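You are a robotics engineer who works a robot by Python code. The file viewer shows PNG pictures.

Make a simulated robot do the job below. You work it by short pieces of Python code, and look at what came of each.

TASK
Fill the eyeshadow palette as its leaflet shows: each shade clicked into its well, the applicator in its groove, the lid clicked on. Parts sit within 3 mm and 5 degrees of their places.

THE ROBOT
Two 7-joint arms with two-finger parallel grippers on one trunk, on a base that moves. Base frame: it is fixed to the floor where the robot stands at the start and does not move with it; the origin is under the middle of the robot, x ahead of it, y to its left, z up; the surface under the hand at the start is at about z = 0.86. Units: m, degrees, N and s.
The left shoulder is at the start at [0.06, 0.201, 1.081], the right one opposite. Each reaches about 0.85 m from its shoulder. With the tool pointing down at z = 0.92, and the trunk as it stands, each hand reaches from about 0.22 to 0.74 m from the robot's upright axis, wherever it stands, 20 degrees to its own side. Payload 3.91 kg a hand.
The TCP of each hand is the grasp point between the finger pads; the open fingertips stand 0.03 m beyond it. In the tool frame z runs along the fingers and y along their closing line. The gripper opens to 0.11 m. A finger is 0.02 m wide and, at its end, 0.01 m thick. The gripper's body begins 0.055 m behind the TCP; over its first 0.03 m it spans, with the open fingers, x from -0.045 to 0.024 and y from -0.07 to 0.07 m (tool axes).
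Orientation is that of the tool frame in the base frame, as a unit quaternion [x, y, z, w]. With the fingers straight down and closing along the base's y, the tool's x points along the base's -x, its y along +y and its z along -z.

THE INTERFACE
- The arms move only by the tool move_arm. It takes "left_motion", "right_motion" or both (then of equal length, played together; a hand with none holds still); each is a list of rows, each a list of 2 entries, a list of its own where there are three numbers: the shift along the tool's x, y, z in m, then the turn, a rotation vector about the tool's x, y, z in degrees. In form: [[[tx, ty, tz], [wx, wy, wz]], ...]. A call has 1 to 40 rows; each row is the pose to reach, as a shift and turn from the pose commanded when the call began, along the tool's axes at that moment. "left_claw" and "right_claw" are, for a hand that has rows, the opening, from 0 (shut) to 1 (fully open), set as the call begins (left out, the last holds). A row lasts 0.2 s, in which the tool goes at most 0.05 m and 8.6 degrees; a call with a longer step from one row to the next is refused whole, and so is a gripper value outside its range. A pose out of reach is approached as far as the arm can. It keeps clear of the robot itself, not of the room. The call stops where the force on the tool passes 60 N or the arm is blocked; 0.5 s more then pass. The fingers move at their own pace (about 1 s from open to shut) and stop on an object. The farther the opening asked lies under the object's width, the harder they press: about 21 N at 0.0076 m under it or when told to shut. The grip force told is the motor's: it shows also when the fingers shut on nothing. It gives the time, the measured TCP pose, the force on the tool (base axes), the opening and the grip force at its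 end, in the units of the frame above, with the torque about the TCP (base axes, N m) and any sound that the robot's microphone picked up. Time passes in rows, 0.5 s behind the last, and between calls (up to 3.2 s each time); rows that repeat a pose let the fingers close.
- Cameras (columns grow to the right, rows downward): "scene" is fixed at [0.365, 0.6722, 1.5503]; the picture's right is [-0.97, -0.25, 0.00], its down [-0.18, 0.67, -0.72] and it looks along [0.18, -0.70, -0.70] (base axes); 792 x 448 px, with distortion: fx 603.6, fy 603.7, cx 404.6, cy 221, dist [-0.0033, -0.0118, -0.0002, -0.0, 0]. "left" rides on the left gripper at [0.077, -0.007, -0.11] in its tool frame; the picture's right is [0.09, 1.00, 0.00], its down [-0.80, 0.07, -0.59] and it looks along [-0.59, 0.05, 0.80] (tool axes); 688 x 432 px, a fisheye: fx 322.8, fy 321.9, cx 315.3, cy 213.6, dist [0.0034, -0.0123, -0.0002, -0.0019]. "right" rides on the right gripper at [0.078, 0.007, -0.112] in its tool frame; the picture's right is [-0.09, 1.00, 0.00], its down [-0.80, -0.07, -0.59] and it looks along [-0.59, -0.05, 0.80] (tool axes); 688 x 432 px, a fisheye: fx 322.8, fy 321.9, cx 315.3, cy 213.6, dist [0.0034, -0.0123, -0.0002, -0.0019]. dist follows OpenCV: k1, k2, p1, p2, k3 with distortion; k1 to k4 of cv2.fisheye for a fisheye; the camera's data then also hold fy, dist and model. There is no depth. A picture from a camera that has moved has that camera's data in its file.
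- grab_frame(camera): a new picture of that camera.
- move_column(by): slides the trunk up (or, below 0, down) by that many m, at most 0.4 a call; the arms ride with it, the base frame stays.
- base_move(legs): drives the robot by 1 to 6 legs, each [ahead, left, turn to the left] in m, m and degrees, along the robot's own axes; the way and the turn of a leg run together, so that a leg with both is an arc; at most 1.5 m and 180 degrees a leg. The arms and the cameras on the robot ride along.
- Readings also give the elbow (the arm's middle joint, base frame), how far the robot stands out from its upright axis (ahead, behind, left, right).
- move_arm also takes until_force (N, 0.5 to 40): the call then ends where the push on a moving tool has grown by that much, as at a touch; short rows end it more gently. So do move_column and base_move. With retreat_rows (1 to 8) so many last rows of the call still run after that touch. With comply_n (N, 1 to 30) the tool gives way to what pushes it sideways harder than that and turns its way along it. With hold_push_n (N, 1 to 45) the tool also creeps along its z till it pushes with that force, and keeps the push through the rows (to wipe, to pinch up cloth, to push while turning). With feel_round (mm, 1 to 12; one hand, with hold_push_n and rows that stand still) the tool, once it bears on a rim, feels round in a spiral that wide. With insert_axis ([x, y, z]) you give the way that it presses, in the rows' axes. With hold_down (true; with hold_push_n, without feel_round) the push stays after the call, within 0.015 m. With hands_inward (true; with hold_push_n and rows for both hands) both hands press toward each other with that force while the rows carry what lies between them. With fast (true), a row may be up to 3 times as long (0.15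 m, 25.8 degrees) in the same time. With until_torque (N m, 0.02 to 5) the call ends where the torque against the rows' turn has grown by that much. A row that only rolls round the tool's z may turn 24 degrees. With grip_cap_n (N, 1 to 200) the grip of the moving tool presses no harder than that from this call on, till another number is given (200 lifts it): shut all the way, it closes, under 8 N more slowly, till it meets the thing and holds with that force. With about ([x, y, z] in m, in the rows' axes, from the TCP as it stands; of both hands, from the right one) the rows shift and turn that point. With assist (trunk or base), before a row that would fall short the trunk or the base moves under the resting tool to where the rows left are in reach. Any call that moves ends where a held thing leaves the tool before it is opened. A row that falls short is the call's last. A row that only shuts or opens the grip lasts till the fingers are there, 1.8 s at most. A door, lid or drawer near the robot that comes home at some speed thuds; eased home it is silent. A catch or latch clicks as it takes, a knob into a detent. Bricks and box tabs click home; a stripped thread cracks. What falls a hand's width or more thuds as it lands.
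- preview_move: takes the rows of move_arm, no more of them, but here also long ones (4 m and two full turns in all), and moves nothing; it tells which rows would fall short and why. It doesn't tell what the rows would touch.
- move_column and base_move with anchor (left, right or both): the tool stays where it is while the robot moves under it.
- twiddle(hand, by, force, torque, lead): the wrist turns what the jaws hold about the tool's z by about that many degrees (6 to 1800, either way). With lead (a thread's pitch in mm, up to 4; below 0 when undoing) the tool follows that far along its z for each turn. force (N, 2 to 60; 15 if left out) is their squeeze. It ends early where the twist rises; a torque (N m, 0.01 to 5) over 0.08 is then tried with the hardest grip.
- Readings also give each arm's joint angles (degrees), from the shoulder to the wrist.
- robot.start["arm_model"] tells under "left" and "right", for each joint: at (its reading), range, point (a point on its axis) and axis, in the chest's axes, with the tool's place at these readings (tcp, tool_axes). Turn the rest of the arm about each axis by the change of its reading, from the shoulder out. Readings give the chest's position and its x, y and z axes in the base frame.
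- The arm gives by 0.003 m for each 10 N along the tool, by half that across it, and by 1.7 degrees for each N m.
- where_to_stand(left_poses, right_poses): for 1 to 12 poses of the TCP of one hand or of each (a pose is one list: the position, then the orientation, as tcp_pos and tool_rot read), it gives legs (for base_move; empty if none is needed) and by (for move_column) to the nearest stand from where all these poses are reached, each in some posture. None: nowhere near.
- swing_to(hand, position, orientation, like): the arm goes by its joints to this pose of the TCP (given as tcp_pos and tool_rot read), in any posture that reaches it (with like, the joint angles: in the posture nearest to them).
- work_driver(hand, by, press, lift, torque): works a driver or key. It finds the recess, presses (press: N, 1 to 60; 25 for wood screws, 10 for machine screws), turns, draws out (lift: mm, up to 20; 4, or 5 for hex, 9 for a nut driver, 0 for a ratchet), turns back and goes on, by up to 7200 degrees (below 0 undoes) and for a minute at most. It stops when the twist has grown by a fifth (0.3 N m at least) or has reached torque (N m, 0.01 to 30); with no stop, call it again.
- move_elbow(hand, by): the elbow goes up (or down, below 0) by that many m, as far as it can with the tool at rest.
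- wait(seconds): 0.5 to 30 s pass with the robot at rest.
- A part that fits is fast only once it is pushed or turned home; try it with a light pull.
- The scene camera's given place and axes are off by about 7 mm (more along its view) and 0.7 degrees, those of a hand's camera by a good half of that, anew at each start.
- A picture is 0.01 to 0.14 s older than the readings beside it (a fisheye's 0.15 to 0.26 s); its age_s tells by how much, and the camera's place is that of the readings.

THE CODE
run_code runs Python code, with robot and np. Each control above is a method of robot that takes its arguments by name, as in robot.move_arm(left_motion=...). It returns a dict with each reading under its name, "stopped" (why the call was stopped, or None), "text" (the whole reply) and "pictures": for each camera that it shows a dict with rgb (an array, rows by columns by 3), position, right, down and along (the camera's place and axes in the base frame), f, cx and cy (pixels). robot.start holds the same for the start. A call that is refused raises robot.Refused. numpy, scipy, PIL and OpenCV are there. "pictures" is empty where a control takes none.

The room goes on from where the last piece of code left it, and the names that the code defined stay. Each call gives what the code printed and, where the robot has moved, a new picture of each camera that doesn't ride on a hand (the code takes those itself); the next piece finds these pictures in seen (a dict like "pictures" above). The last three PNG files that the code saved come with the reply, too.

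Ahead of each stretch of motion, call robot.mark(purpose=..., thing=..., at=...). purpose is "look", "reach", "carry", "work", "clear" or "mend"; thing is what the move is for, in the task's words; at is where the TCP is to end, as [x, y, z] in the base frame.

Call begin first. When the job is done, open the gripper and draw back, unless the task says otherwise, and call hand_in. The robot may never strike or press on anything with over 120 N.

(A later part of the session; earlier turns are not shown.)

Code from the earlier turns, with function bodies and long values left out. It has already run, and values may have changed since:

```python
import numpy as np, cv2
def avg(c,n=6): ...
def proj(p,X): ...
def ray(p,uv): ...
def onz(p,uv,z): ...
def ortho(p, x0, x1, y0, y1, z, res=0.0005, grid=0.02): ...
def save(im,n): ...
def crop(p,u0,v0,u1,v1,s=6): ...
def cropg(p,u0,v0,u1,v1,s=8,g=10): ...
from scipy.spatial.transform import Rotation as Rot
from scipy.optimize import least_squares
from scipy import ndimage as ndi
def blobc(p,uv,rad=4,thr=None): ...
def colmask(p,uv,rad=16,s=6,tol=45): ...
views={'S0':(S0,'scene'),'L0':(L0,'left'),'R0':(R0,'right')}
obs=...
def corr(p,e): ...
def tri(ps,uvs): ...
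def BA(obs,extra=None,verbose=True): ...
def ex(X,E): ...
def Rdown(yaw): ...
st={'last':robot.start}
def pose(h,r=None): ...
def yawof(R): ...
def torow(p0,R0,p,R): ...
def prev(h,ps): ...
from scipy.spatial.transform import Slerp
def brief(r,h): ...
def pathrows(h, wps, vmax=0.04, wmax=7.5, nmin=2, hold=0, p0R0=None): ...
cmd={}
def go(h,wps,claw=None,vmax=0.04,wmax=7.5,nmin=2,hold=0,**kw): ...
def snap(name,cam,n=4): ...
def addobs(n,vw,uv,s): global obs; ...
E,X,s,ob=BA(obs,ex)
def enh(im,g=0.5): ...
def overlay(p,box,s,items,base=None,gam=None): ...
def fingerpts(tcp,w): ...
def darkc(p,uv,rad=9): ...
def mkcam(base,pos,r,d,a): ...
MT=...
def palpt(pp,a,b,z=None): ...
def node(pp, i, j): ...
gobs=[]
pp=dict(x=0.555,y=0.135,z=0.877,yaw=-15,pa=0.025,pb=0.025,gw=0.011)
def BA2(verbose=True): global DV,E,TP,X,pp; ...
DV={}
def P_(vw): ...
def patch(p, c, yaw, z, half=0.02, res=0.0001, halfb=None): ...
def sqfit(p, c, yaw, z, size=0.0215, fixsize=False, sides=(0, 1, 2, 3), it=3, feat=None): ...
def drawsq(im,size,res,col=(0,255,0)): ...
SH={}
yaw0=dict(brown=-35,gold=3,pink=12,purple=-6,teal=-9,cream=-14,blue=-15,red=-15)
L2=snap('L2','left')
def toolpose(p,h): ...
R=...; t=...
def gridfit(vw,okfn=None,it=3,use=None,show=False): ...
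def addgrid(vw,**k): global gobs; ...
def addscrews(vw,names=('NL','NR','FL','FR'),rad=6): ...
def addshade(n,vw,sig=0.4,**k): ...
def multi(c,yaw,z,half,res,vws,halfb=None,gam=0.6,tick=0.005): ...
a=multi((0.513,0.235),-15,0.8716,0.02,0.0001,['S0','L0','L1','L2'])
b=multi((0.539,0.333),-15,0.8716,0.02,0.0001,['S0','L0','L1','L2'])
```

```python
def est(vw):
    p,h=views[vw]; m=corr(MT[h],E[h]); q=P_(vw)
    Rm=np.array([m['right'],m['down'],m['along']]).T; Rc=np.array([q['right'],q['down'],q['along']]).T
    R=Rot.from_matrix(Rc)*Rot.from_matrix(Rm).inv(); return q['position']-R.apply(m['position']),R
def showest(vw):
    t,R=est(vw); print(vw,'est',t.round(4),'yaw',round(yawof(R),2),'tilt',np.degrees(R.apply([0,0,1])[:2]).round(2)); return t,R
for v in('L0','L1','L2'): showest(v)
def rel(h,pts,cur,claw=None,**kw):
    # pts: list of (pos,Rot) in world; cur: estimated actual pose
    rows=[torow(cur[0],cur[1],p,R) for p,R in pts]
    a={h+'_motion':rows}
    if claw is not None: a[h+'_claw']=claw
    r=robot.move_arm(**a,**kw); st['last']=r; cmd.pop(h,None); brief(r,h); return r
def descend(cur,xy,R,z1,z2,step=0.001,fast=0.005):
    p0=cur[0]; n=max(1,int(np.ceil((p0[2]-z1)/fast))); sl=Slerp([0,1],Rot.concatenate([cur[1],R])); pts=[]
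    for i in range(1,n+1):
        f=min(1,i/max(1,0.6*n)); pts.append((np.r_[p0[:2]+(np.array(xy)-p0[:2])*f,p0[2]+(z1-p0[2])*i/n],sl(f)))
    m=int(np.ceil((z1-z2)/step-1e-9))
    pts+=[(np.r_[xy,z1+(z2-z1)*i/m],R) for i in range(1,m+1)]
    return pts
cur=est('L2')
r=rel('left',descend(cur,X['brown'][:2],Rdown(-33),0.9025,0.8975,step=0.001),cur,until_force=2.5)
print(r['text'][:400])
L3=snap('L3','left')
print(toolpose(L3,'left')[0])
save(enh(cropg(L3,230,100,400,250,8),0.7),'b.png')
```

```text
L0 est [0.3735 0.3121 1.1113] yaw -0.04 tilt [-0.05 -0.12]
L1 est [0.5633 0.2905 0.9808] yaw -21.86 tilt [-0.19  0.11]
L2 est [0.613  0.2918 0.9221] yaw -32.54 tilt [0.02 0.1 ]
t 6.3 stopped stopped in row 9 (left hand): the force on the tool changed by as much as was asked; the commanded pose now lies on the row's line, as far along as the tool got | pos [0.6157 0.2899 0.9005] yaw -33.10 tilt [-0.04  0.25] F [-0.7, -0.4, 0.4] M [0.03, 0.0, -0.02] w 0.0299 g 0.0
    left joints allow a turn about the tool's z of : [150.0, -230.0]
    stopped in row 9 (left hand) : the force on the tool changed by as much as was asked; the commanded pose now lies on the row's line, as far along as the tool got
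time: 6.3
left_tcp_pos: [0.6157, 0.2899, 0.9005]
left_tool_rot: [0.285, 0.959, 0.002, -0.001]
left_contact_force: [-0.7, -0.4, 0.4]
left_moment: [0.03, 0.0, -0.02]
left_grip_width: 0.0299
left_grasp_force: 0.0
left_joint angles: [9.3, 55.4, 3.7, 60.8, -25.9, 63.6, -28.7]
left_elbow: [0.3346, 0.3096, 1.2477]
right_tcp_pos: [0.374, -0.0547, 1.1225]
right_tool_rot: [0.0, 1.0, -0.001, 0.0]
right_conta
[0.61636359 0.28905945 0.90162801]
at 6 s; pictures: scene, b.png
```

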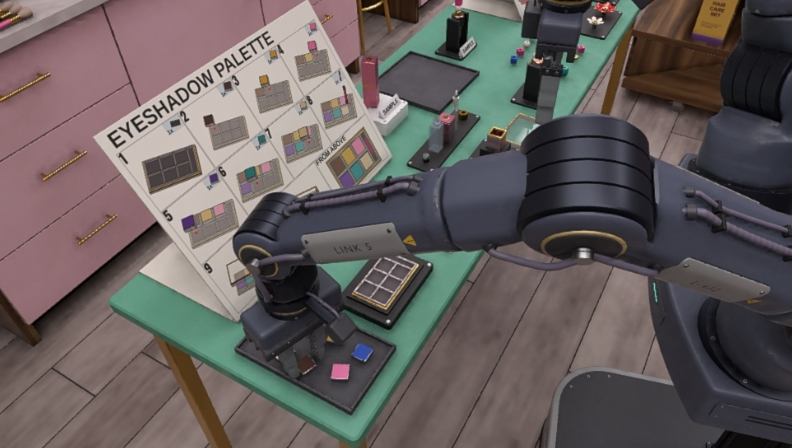

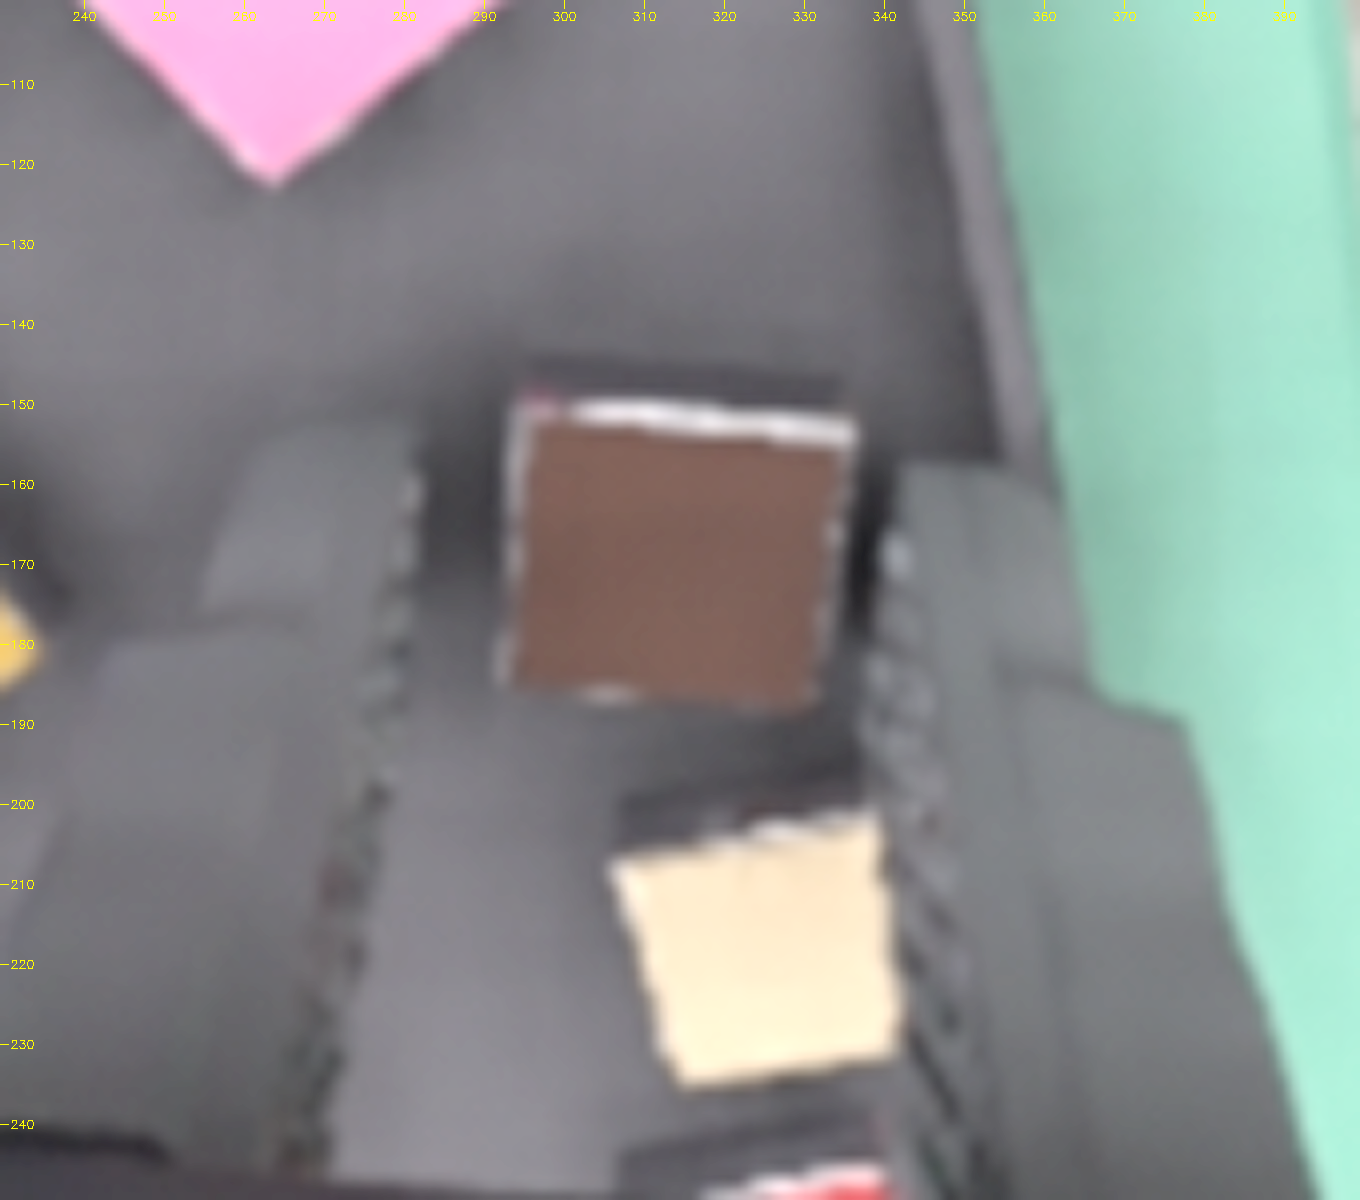

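```python
for n in('pink','blue','cream','brown','gold'): SH[n]=addshade(n,'L3')
save(cv2.resize(L3['rgb'],None,fx=2,fy=2,interpolation=cv2.INTER_CUBIC),'a.png')
addscrews('L3',('NL','NR','FL')); addgrid('L3')
s=BA2()
for v in('L0','L1','L2','L3'): showest(v)
save(multi(X['brown'],-15,X['brown'][2],0.045,0.00017,['S0','L2','L3'],gam=0.55),'b.png')
```

```text
pink L3 [0.5692 0.2901] 11.7 0.0214 0.09
blue L3 [0.5511 0.2557] -14.7 0.0218 0.05
cream L3 [0.6473 0.2821] -15.8 0.0185 0.33
brown L3 [0.6164 0.291 ] -32.2 0.0222 0.12
gold L3 [0.5921 0.2393] 1.8 0.0215 0.08
NL [0.9 0.8]; NR [0.4 0.6]; FL [0.7 0.6]; 
L3 grid off mm [0.65 0.13] lin [0.0045 0.0007 0.002  0.0015] n 57 med 0.06
scene [-6.5  1.   9.5] [-0.3  -0.67  0.59] sd [3.8 3.4 2.8] [0.21 0.24 0.19]
left [ 3.2  2.2 -9.5] [ 0.1  -0.19 -0.05] sd [0.3 0.5 1.4] [0.11 0.1  0.1 ]
right [-2.7 -3.  -6.9] [ 0.1  -0.18  0.27] sd [0.3 0.5 1.4] [0.14 0.12 0.11]
{'x': (np.float64(0.5554), np.float64(0.0007)), 'y': (np.float64(0.1376), np.float64(0.0007)), 'z': (np.float64(0.8791), np.float64(0.0014)), 'yaw': (np.float64(-14.9385), np.float64(0.1425)), 'pa': (np.float64(0.0253), np.float64(0.0001)), 'pb': (np.float64(0.0252), np.float64(0.0001)), 'gw': (np.float64(0.0117), np.float64(0.0002))}
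tool [ 0.0092  0.0301  0.0004  0.024  -0.0642  0.0245  0.0447]
FL [0.6071 0.1788 0.8703] [0.7 0.6 1.3]
FR [0.5763 0.0648 0.8703] [0.8 0.7 1.3]
NL [0.5315 0.1991 0.8703] [0.7 0.5 1.3]
NR [0.501  0.0851 0.8703] [0.8 0.8 1.3]
app [0.4839 0.0056 0.874 ] [1.1 1.  1.8]
blue [0.5507 0.2553 0.871 ] [0.7 0.5 1.4]
brown [0.6162 0.2907 0.871 ] [0.8 0.5 1.5]
cream [0.6484 0.2826 0.871 ] [0.8 0.5 1.5]
gold [0.5919 0.2389 0.871 ] [0.7 0.6 1.4]
pink [0.5688 0.2899 0.871 ] [0.7 0.5 1.4]
red [0.6785 0.2667 0.871 ] [1.  0.8 1.5]
L0 [-0.4  0.  -0.2] [ 0.01 -0.11 -0.03]
R0 [ 0. -0. -0.] [0.   0.01 0.01]
L1 [ 0.9 -0.3  0.3] [0.03 0.08 0.03]
L2 [-0.1  0.4  0.1] [-0.05 -0.01 -0.  ]
L3 [-0.2 -0.2 -0.3] [0.01 0.02 0.02]
rms pts 0.66 grid 0.16 tips [-0.4 -0.4 -0.3  0.6  0.2  0.4  0.5  0.1 -0.2 -0.6 -0.2  0.3 -0.3 -0.3] scr [-0.1  0.3  0.2  0.3  0.1 -0.5  0.  -0.2  0.1 -0.1 -0.  -0.   0.2 -0.
 -0.   0. ]
L0 est [0.3735 0.312  1.1113] yaw -0.04 tilt [-0.06 -0.13]
L1 est [0.5635 0.2906 0.9808] yaw -21.85 tilt [-0.18  0.1 ]
L2 est [0.6133 0.2919 0.922 ] yaw -32.55 tilt [0.02 0.1 ]
L3 est [0.616  0.2891 0.9017] yaw -33.08 tilt [-0.08  0.15]
at 6 s; pictures: a.png, b.png
```

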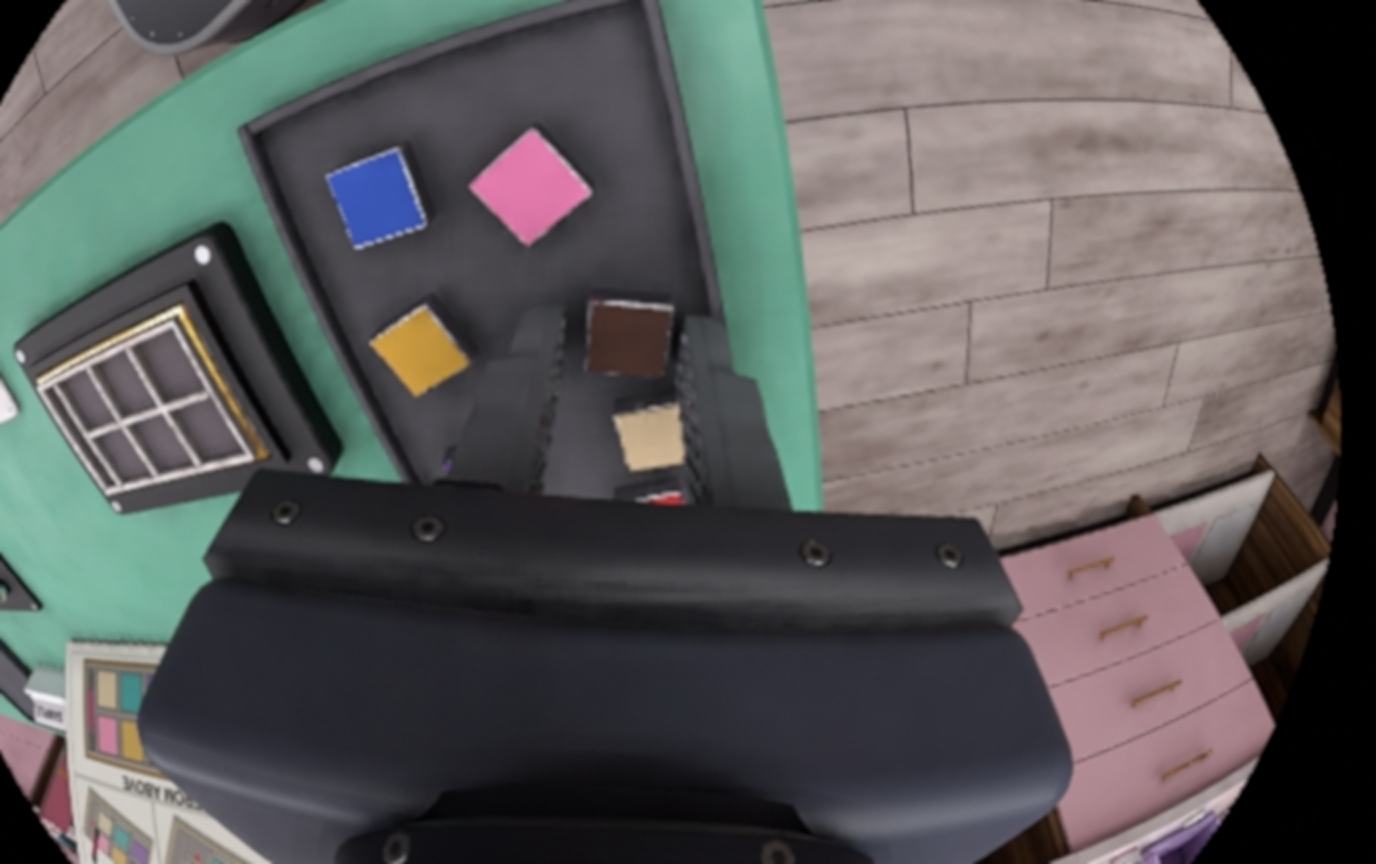

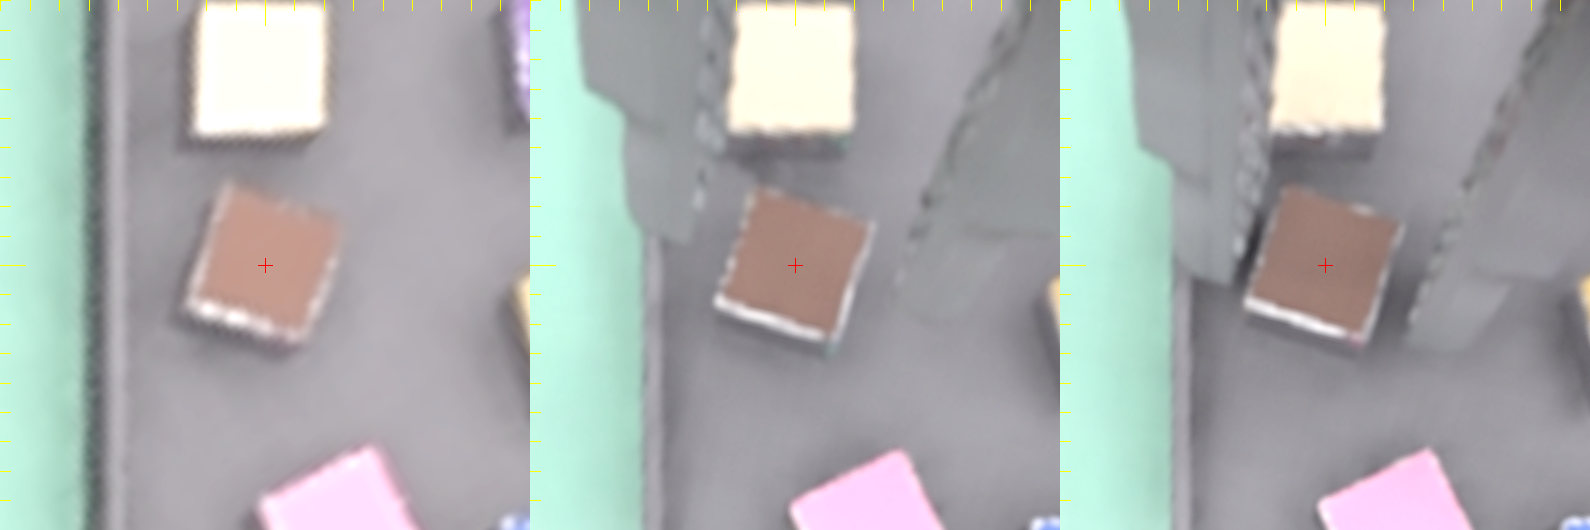

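```python
addshade('cream','L3',sig=3.0)
cur=est('L3')
pts=[(cur[0]-[0,0,d],cur[1]) for d in(0.0012,0.0025,0.0025,0.0025)]
r=rel('left',pts,cur)
print(r['text'][:300])
L4=snap('L4','left')
print(toolpose(L4,'left')[0])
save(enh(cropg(L4,230,100,400,250,8),0.7),'b.png')
```

```text
cream L3 [0.6474 0.2819] -15.8 0.0187 0.35
t 7.2 stopped None | pos [0.6155 0.2898 0.9004] yaw -33.10 tilt [0.21 0.3 ] F [1.4, 0.2, 3.7] M [0.12, -0.05, -0.03] w 0.03 g 0.1
    left_mean force : [0.74, 0.21, 3.84]
    right_mean force : [-0.4, 0.25, -0.23]
    left joints allow a turn about the tool's z of : [150.0, -230.0]
time: 7.2
left_tcp_pos: [0.6155, 0.2898, 0.9004]
left_tool_rot: [0.285, 0.959, 0.003, 0.001]
left_contact_force: [1.4, 0.2, 3.7]
left_mean force: [0.74, 0.21, 3.84]
left_moment: [0.12, -0.05, -0.03]
left_grip_width: 0.03
left_grasp_force: 0.1
left_joint angles: [9.2, 55.3, 3.6, 61.1, -26.0, 63.2, -2
[0.61542301 0.28987602 0.90046807]
at 7 s; pictures: scene, b.png
```

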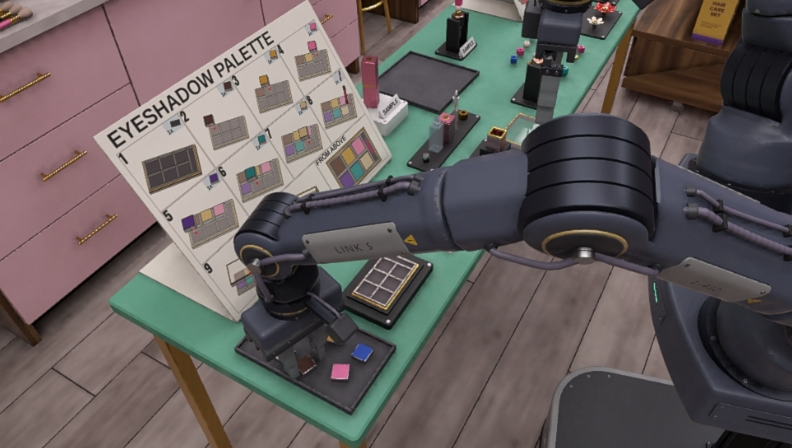

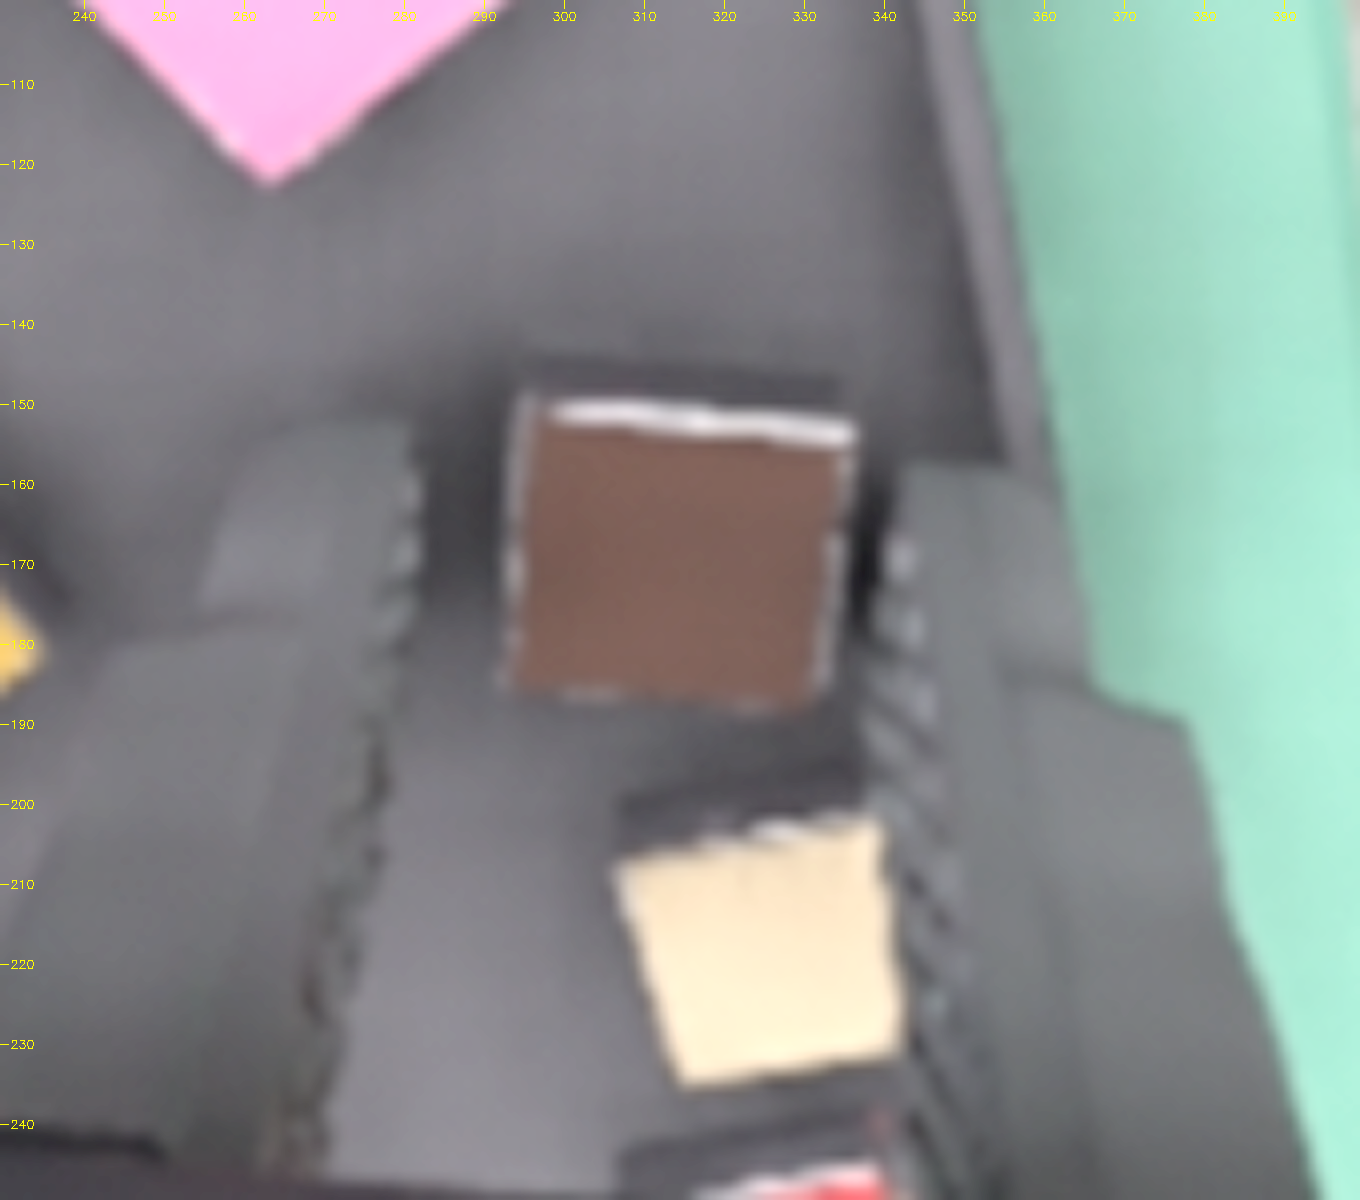

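```python
cur=est('L3')
pts=[(cur[0]+[0,0,0.0027],cur[1])]*2
r=rel('left',pts,cur,claw=0.0,grip_cap_n=16)
L5=snap('L5','left')
print(toolpose(L5,'left')[0])
save(enh(cropg(L5,230,100,400,250,8),0.7),'b.png')
```

```text
t 8.3 stopped None | pos [0.6143 0.2893 0.9017] yaw -32.99 tilt [ 0.3  -0.21] F [0.5, 0.0, -0.4] M [0.04, -0.02, 0.01] w 0.021 g 14.7
    left joints allow a turn about the tool's z of : [150.0, -230.0]
[0.61511811 0.28938338 0.90113153]
at 8 s; pictures: scene, b.png
```

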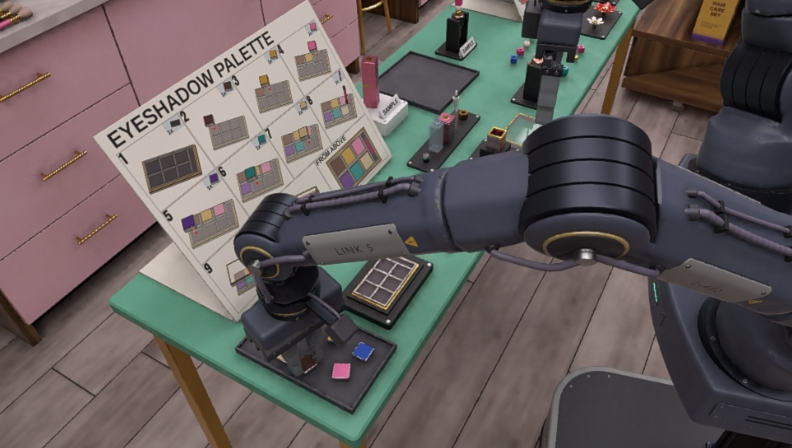

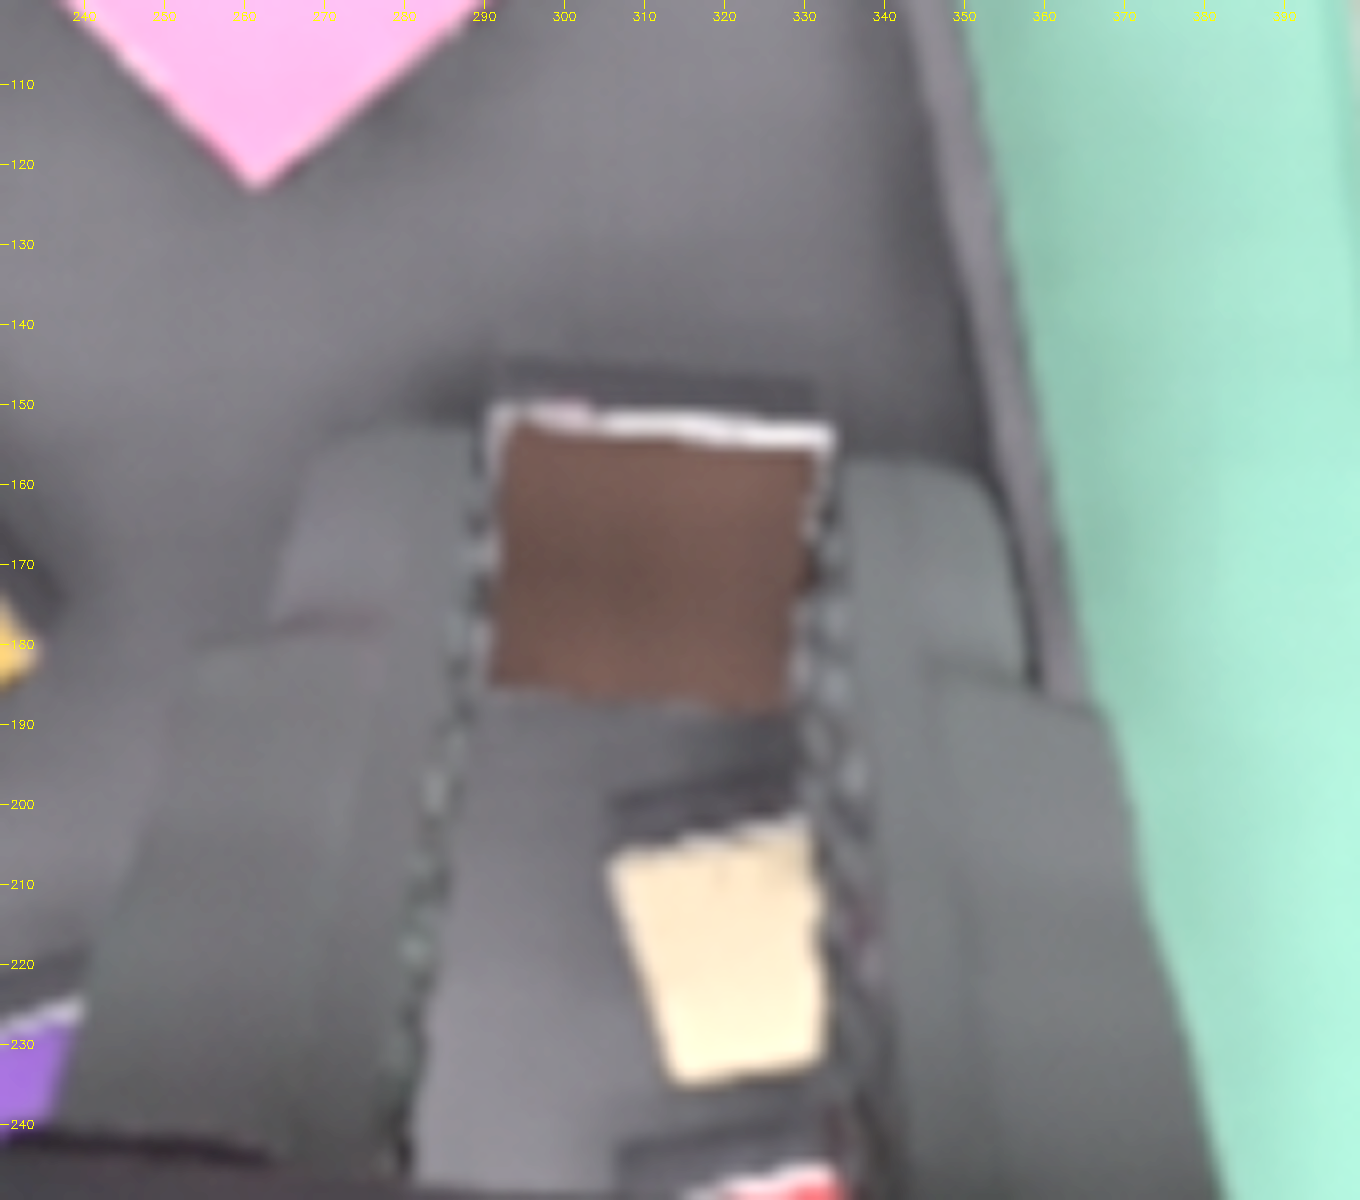

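```python
def well(i,j): # i=+1 far, -1 near ; j=0..2
    return palpt(pp,0.5*i*pp['pa'],(1-j)*pp['pb'])
def inhand(vw,zt=0.027,h='left',size=0.0218,feat=None,sides=(0,1,2,3),c0=(0,0),yaw=0):
    # fit of the held shade's top in the tool frame (a ahead = -x tool, b = +y tool)
    m=corr(MT[h],E[h]); F=np.diag([-1,1,-1]); q=dict(m); q['rgb']=views[vw][0]['rgb']
    for k in('position','right','down','along'): q[k]=F@m[k]
    f=sqfit(q,c0,yaw,-zt,size=size,feat=feat,sides=sides,fixsize=len(sides)<4)
    return f,q
for zt in(0.026,0.028,0.030):
    f,q=inhand('L5',zt); print(zt,(f[0]*1000).round(2),round(f[1],1),round(f[2]*1000,2))
w=well(1,0); print(w)
robot.mark(purpose='carry',thing='brown shade',at=[round(w[0],4),round(w[1],4),0.912])
cmd['left']=(np.array([0.6153,0.2895,0.9010]),Rdown(-33.05))
r=go('left',[((0.614,0.286,0.925),-32.5),((0.595,0.225,0.942),-24),((w[0]+0.001,w[1]+0.006,0.934),-15.5),((w[0],w[1],0.9215),-14.94)],vmax=0.025)
L6=snap('L6','left')
print(toolpose(L6,'left')[0])
save(cv2.resize(L6['rgb'],None,fx=2,fy=2,interpolation=cv2.INTER_CUBIC),'a.png')
save(enh(cropg(L6,170,70,400,250,6),0.7),'b.png')
```

```text
0.026 [-2.8  -0.12] -0.5 21.24
0.028 [-1.74 -0.06] -0.5 21.47
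0.03 [-0.57 -0.  ] -0.2 21.89
[0.57417634 0.15867308 0.87912064]
t 10.5 stopped None | pos [0.5754 0.1573 0.9228] yaw -14.70 tilt [-0.04 -0.34] F [0.0, 0.4, -0.4] M [-0.02, 0.05, 0.0] w 0.021 g 13.9
    left joints allow a turn about the tool's z of : [190.0, -210.0]
[0.57518568 0.15821736 0.92186002]
at 11 s; pictures: scene, a.png, b.png
```

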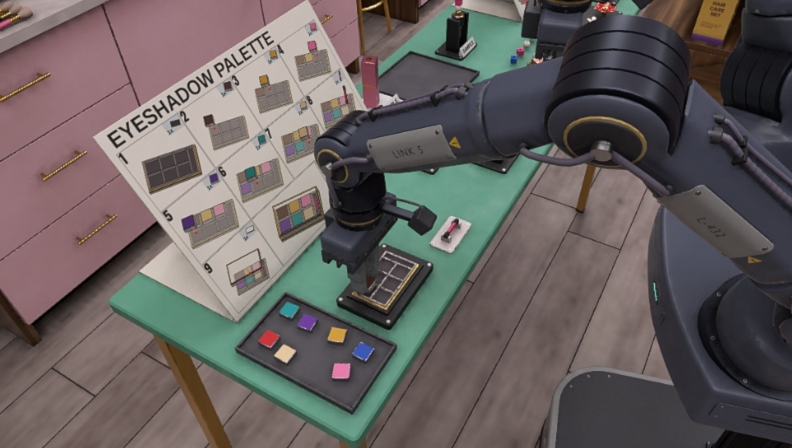

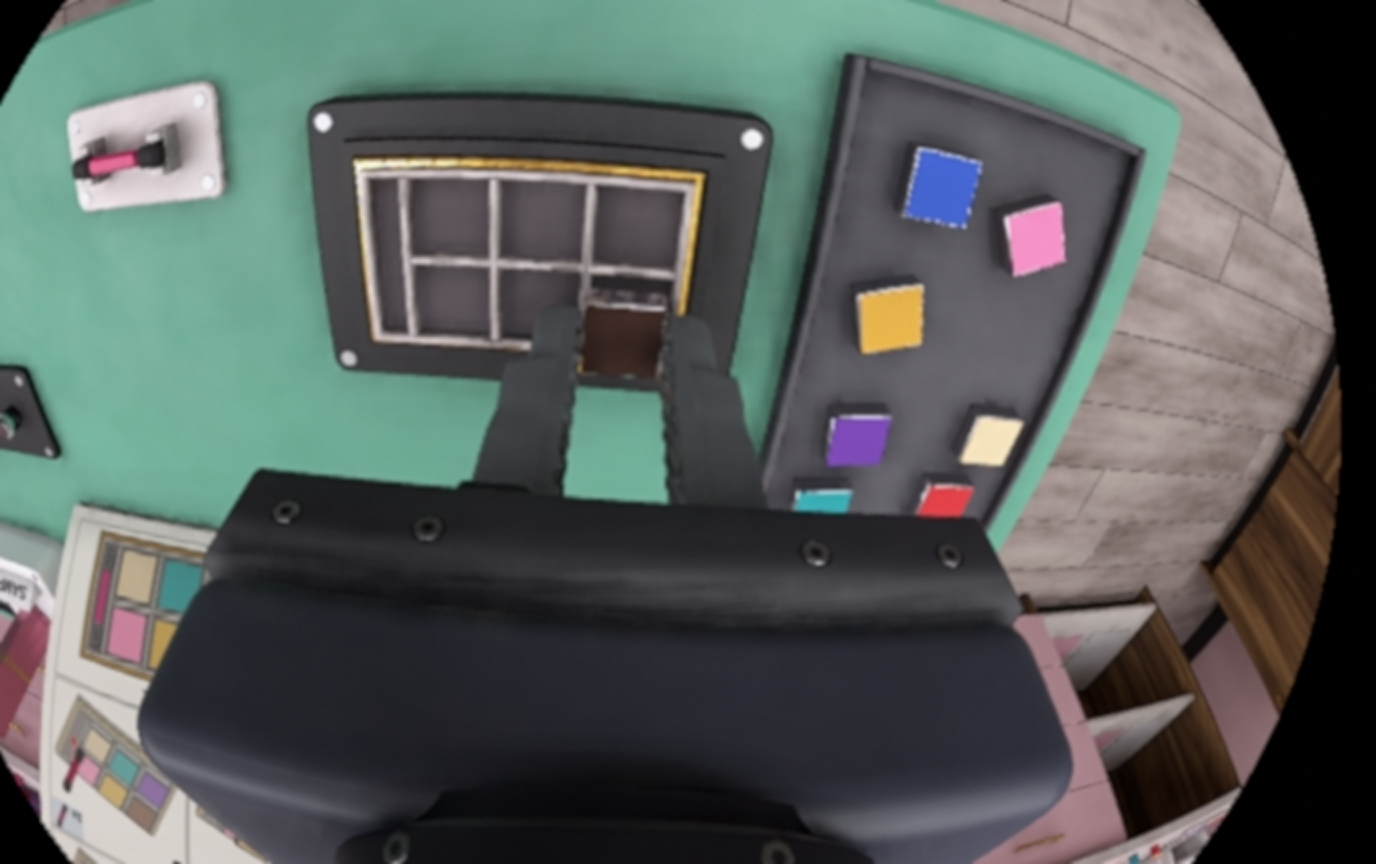

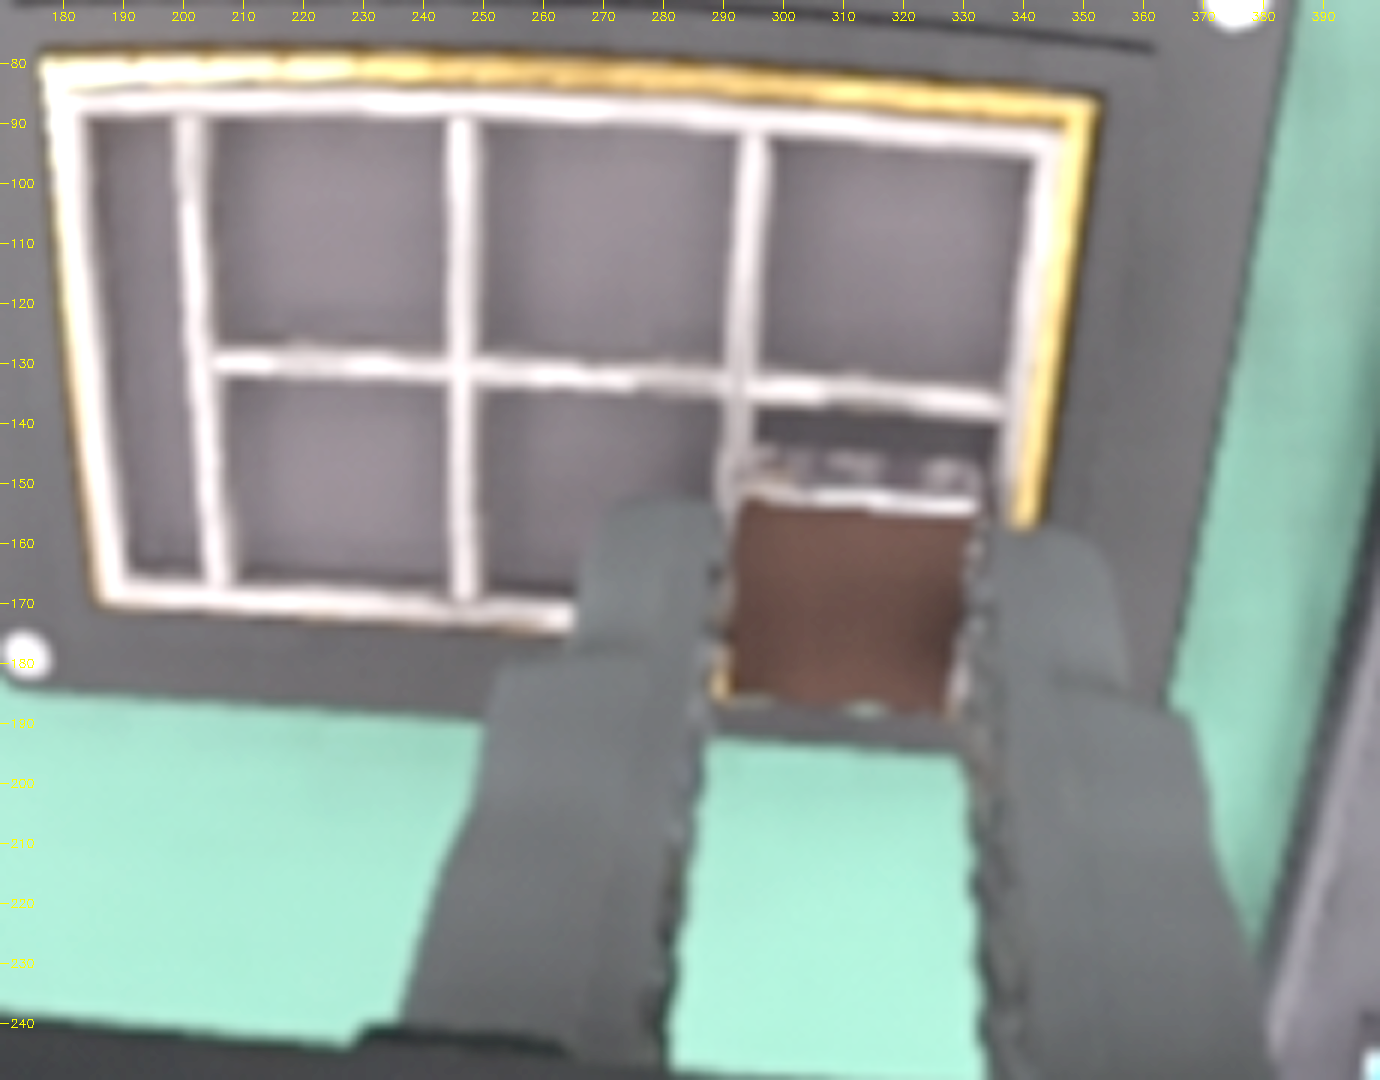

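```python
shn=['blue','pink','gold','cream','red','brown','purple','teal']
obs=[((o[0]+'_0') if o[0] in shn else o[0],)+tuple(o[1:]) for o in obs]
for n in shn:
    if n in X: X[n+'_0']=X[n]
S1=snap('S1','scene',8)
def zeq(X,q):
    z=np.array([X[k][2] for k in X if k.split('_')[0] in shn and k.split('_')[-1]!='in']); return (z-z.mean())/0.0002
zobs=[zeq]
def vis(uv):
    u,v=uv; return not(v>148 and 235<u<385 and v<400) and v<235
addscrews('L6',('NL','NR','FR'))
addgrid('L6',okfn=lambda uv: not(uv[1]>143 and 255<uv[0]<365))
gobs=[g for g in gobs if not(g[0]=='L6' and (g[1],g[2]) in((1,0),(1,1)))]
for n in('pink','blue','cream','gold','purple'): SH[n]=addshade(n,'L6')
for n in('pink','blue','cream','gold','purple','red','teal'): 
    f=addshade(n,'S1')
    if n in('red','teal'): SH[n]=f
s=BA2()
for v in('L3','L6'): showest(v)
```

```text
NL [ 1.7 -0.4]; NR [ 3.1 -0.7]; FR [ 2.3 -1.3]; 
L6 grid off mm [-0.65  1.52] lin [-0.0158 -0.0031  0.0013 -0.0065] n 45 med 0.08
pink L6 [0.5674 0.2886] 12.2 0.0216 0.14
blue L6 [0.5496 0.2542] -14.3 0.0216 0.1
cream L6 [0.6465 0.2827] -15.6 0.0217 0.1
gold L6 [0.5906 0.2385] 3.2 0.0214 0.15
purple L6 [0.6365 0.2283] -8.5 0.0219 0.12
pink S1 [0.568  0.2886] 12.6 0.0216 0.1
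blue S1 [0.5499 0.2543] -15.0 0.0222 0.18
cream S1 [0.6479 0.2821] -15.3 0.0216 0.12
gold S1 [0.5914 0.2377] 3.7 0.0215 0.2
purple S1 [0.6379 0.2282] -7.4 0.022 0.17
red S1 [0.6777 0.2661] -13.7 0.0221 0.1
teal S1 [0.67   0.2147] -10.4 0.022 0.11
scene [-6.3  0.6 10.6] [-0.37 -0.69  0.58] sd [3.5 3.2 2.6] [0.2  0.22 0.17]
left [ 3.1  2.2 -9.7] [ 0.1  -0.14 -0.04] sd [0.2 0.5 1.3] [0.1  0.09 0.09]
right [-2.7 -3.  -7.2] [ 0.09 -0.14  0.26] sd [0.3 0.5 1.3] [0.14 0.11 0.11]
{'x': (np.float64(0.5553), np.float64(0.0007)), 'y': (np.float64(0.1382), np.float64(0.0005)), 'z': (np.float64(0.8792), np.float64(0.0013)), 'yaw': (np.float64(-14.8764), np.float64(0.1269)), 'pa': (np.float64(0.0253), np.float64(0.0001)), 'pb': (np.float64(0.0252), np.float64(0.0001)), 'gw': (np.float64(0.0117), np.float64(0.0001))}
tool [ 0.0093  0.0301  0.0005  0.0237 -0.064   0.0247  0.0451]
FL [0.6068 0.1794 0.8704] [0.7 0.5 1.3]
FR [0.5762 0.0656 0.8704] [0.7 0.6 1.3]
NL [0.5314 0.1997 0.8704] [0.7 0.4 1.2]
NR [0.5011 0.0859 0.8704] [0.7 0.6 1.3]
app [0.484  0.0061 0.8737] [1.1 0.9 1.8]
blue [0.5499 0.2542 0.8711] [0.7 0.5 1.3]
blue_0 [0.5505 0.2557 0.8712] [0.6 0.4 1.3]
brown_0 [0.6159 0.2911 0.8712] [0.7 0.4 1.3]
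cream [0.6475 0.2827 0.8712] [0.8 0.6 1.3]
cream_0 [0.6485 0.2832 0.8712] [0.8 0.5 1.3]
gold [0.5912 0.2383 0.8712] [0.7 0.5 1.3]
gold_0 [0.5916 0.2394 0.8712] [0.7 0.5 1.3]
pink [0.5678 0.2888 0.8711] [0.7 0.5 1.3]
pink_0 [0.5686 0.2903 0.8712] [0.7 0.4 1.3]
purple [0.6375 0.2282 0.8711] [0.8 0.5 1.3]
red_0 [0.6782 0.2671 0.8712] [1.  0.7 1.3]
L0 [-0.3  0.1 -0.1] [ 0.01 -0.08 -0.04]
R0 [ 0.1 -0.  -0. ] [0.01 0.02 0.01]
L1 [ 1.  -0.5  0.5] [0.04 0.11 0.04]
L2 [0.1 0.2 0.1] [-0.04  0.01  0.01]
L3 [-0.1 -0.5  0.1] [ 0.03  0.01 -0.01]
L6 [-0.5  0.6 -0.7] [-0.04 -0.04  0.01]
rms pts 0.37 grid 0.25 tips [-0.4 -0.4 -0.5  0.6  0.1  0.5  0.3  0.1 -0.1 -0.6 -0.4  0.4 -0.5 -0.2] scr [-0.   0.4  0.3  0.4  0.2 -0.5  0.  -0.2  0.  -0.1  0.  -0.   0.2 -0.
 -0.   0. ]
L3 est [0.6159 0.2892 0.9012] yaw -33.07 tilt [-0.11  0.13]
L6 est [0.5753 0.1576 0.9229] yaw -14.92 tilt [ 0.09 -0.38]
at 11 s; pictures: none, as the robot has not moved
```

```python
def palview(vw,z=None,res=0.00008,gam=0.75,extra=[]):
    z=pp['z'] if z is None else z
    c=palpt(pp,0,-0.006); im=np.ascontiguousarray(enh(patch(P_(vw),c,pp['yaw'],z,0.036,res,0.054),gam)); h,w=im.shape[:2]
    def px(a,b): return (int(round(w/2-(b+0.006)/res)),int(round(h/2-a/res)))
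    for i in(1,-1):
        for j in range(3):
            a=0.5*i*pp['pa'];b=(1-j)*pp['pb']; cv2.rectangle(im,px(a+.011,b+.011),px(a-.011,b-.011),(0,255,0),1)
    return im
save(palview('L6'),'a.png')
im=patch(P_('L6'),palpt(pp,0,0),pp['yaw'],pp['z'],0.036,0.0001,0.06).astype(float).min(2)
def edges(prof,coord):
    pr=ndi.gaussian_filter1d(prof,2); g=np.gradient(pr); from scipy.signal import find_peaks
    a,_=find_peaks(g,height=2); b,_=find_peaks(-g,height=2); return np.round(coord[a],1),np.round(coord[b],1)
bb=60-0.1*np.arange(im.shape[1])-.05; aa=36-0.1*np.arange(im.shape[0])-.05
print('b',edges(im[420:560].mean(0),bb)); print('a',edges(im[:,780:930].mean(1),aa))
zt=est('L3')[0][2]-X['brown_0'][2]; print('zt',zt)
for v in('L5','L6'):
    f,q=inhand(v,zt); print(v,(f[0]*1000).round(2),round(f[1],1),round(f[2]*1000,2))
save(drawsq(enh(patch(q,f[0],f[1],-zt,0.02,0.00005),0.7),f[2],0.00005),'b.png')
t,R=est('L6'); sp=t+R.apply([-f[0][0],f[0][1],zt+0.007]); print('shade bottom',sp,'well',well(1,0),'err mm',((sp-well(1,0))*1000).round(2))
```

```text
b (array([ 40.6,  38.7,  13.8, -11.3, -36.6, -48. , -52.4]), array([ 57. ,  42. ,  36.7,  11.4, -13.8, -38.9, -51. ]))
a (array([ 26.6,   1.1, -24.2, -27.5, -30.8, -35.6]), array([ 24. ,  -1.4, -26.2, -29.2, -34.2]))
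zt 0.030073508183009023
L5 [-0.56  0.02] -0.3 21.92
L6 [-0.21  0.17] 0.2 22.59
shade bottom [0.57515148 0.15757003 0.88577881] well [0.57393313 0.15932474 0.87921745] err mm [ 1.22 -1.75  6.56]
at 11 s; pictures: a.png, b.png
```

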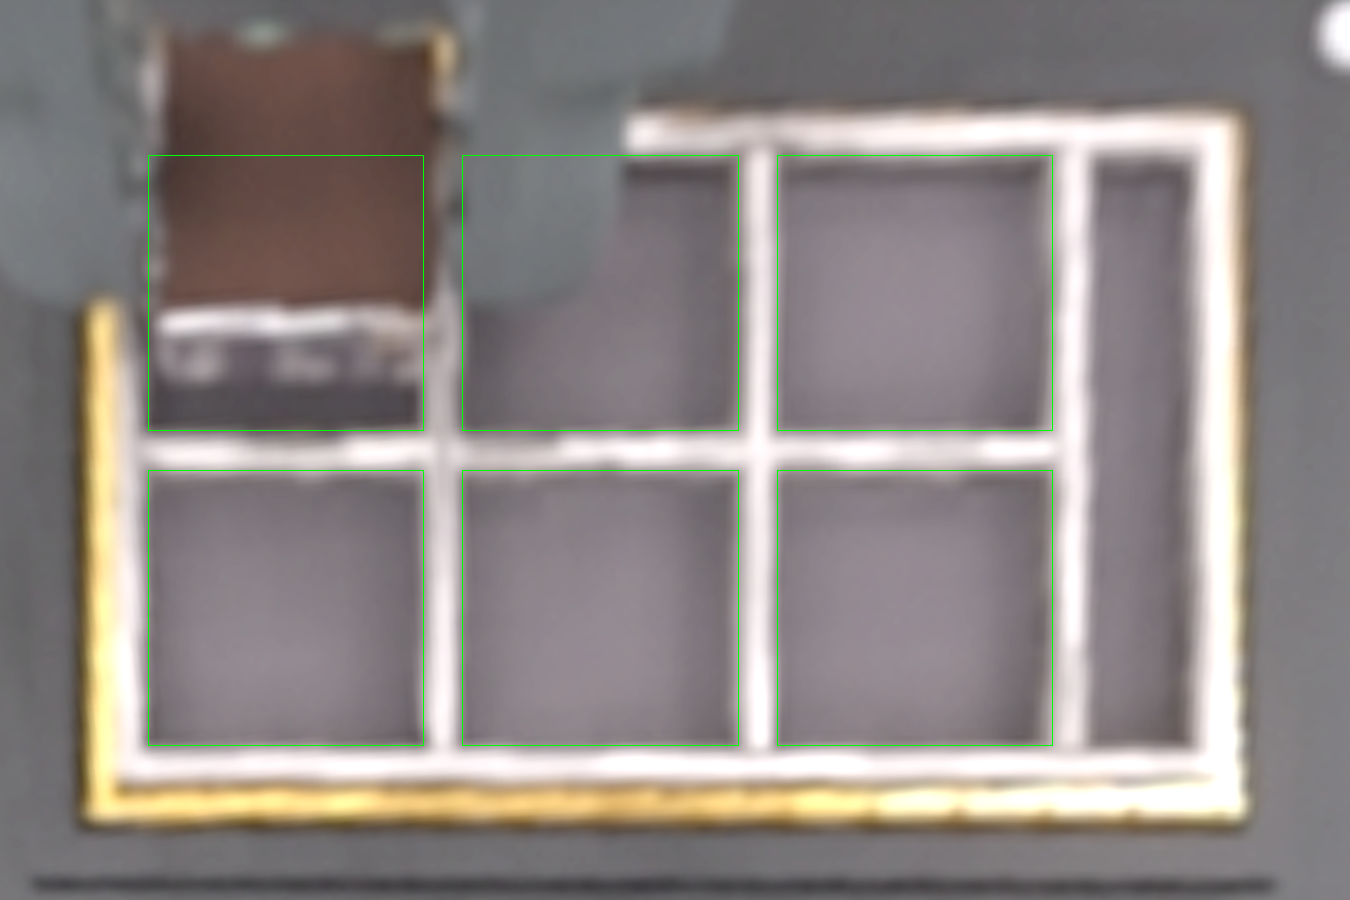

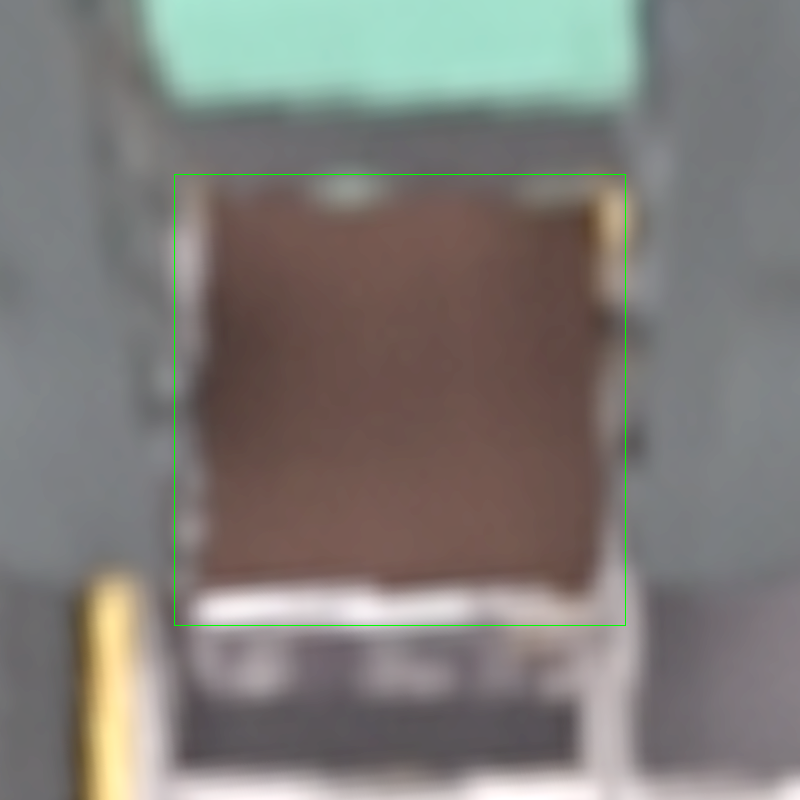

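```python
def locate(vw,screws=('NL','NR','FR'),okfn=None,drop=(),verbose=False,use=None):
    # camera pose of one view from the fixed palette; keeps the rest of the fit
    global gobs
    for k in range(2):
        addscrews(vw,screws); addgrid(vw,okfn=okfn,use=use)
        gobs=[g for g in gobs if not(g[0]==vw and (g[1],g[2]) in drop)]
        p,h=views[vw]
        def res(d):
            q=corr(p,E[h]+d)
            r=[(proj(q,X[o[0]])-o[2])/o[3] for o in obs if o[1]==vw and o[0] in X]
            r+=[(proj(q,node(pp,g[1],g[2]))-g[3])/g[4] for g in gobs if g[0]==vw]
            return np.concatenate(r+[d/np.array([.0007]*3+[np.radians(.1)]*3)])
        s=least_squares(res,np.zeros(6),x_scale=0.001,loss='soft_l1',f_scale=2); DV[vw]=s.x
    print('dv',(s.x[:3]*1000).round(2),np.degrees(s.x[3:]).round(2),'rms',np.sqrt(np.mean(s.fun[:-6]**2)).round(2))
    return showest(vw)
hidden=lambda uv: not(uv[1]>140 and 255<uv[0]<368)
off=np.array([0.00055,0.00005,zt+0.007])   # shade's bottom centre in the tool frame
def err(vw,target):
    t,R=est(vw); sp=t+R.apply(off); e=sp-target; print('err mm',(e*1000).round(2),'yaw',round(yawof(R)-pp['yaw'],2)); return e
e=err('L6',well(1,0)); cur=est('L6')
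tgt=cur[0]-e+[0,0,0.002]
r=rel('left',[(cur[0]+(tgt-cur[0])*[0.8,0.8,0.5],cur[1]),(tgt,cur[1])],cur)
L7=snap('L7','left')
locate('L7',okfn=hidden,drop=((1,0),(1,1)))
e=err('L7',well(1,0))
save(palview('L7'),'a.png')
```

```text
err mm [ 0.86 -1.78  6.56] yaw -0.04
t 11.2 stopped None | pos [0.5756 0.1597 0.917 ] yaw -14.70 tilt [-0.04 -0.34] F [0.2, 0.1, -0.5] M [-0.01, -0.01, 0.04] w 0.021 g 14.3
    left joints allow a turn about the tool's z of : [190.0, -210.0]
NL [ 0.2 -0.8]; NR [ 1.5 -0.8]; FR [ 1.4 -1.7]; 
L7 grid off mm [-0.73  0.7 ] lin [-0.0116 -0.0012  0.0047 -0.008 ] n 44 med 0.07
NL [0.  0.2]; NR [0.  0.1]; FR [ 0.2 -0.3]; 
L7 grid off mm [-0.04  0.03] lin [-0.0025 -0.0008  0.0034  0.001 ] n 44 med 0.07
dv [-0.13  0.76 -1.  ] [-0.08 -0.07  0.01] rms 0.35
L7 est [0.5751 0.1589 0.9186] yaw -14.91 tilt [ 0.16 -0.43]
err mm [ 0.72 -0.51  2.28] yaw -0.04
at 11 s; pictures: scene, a.png
```

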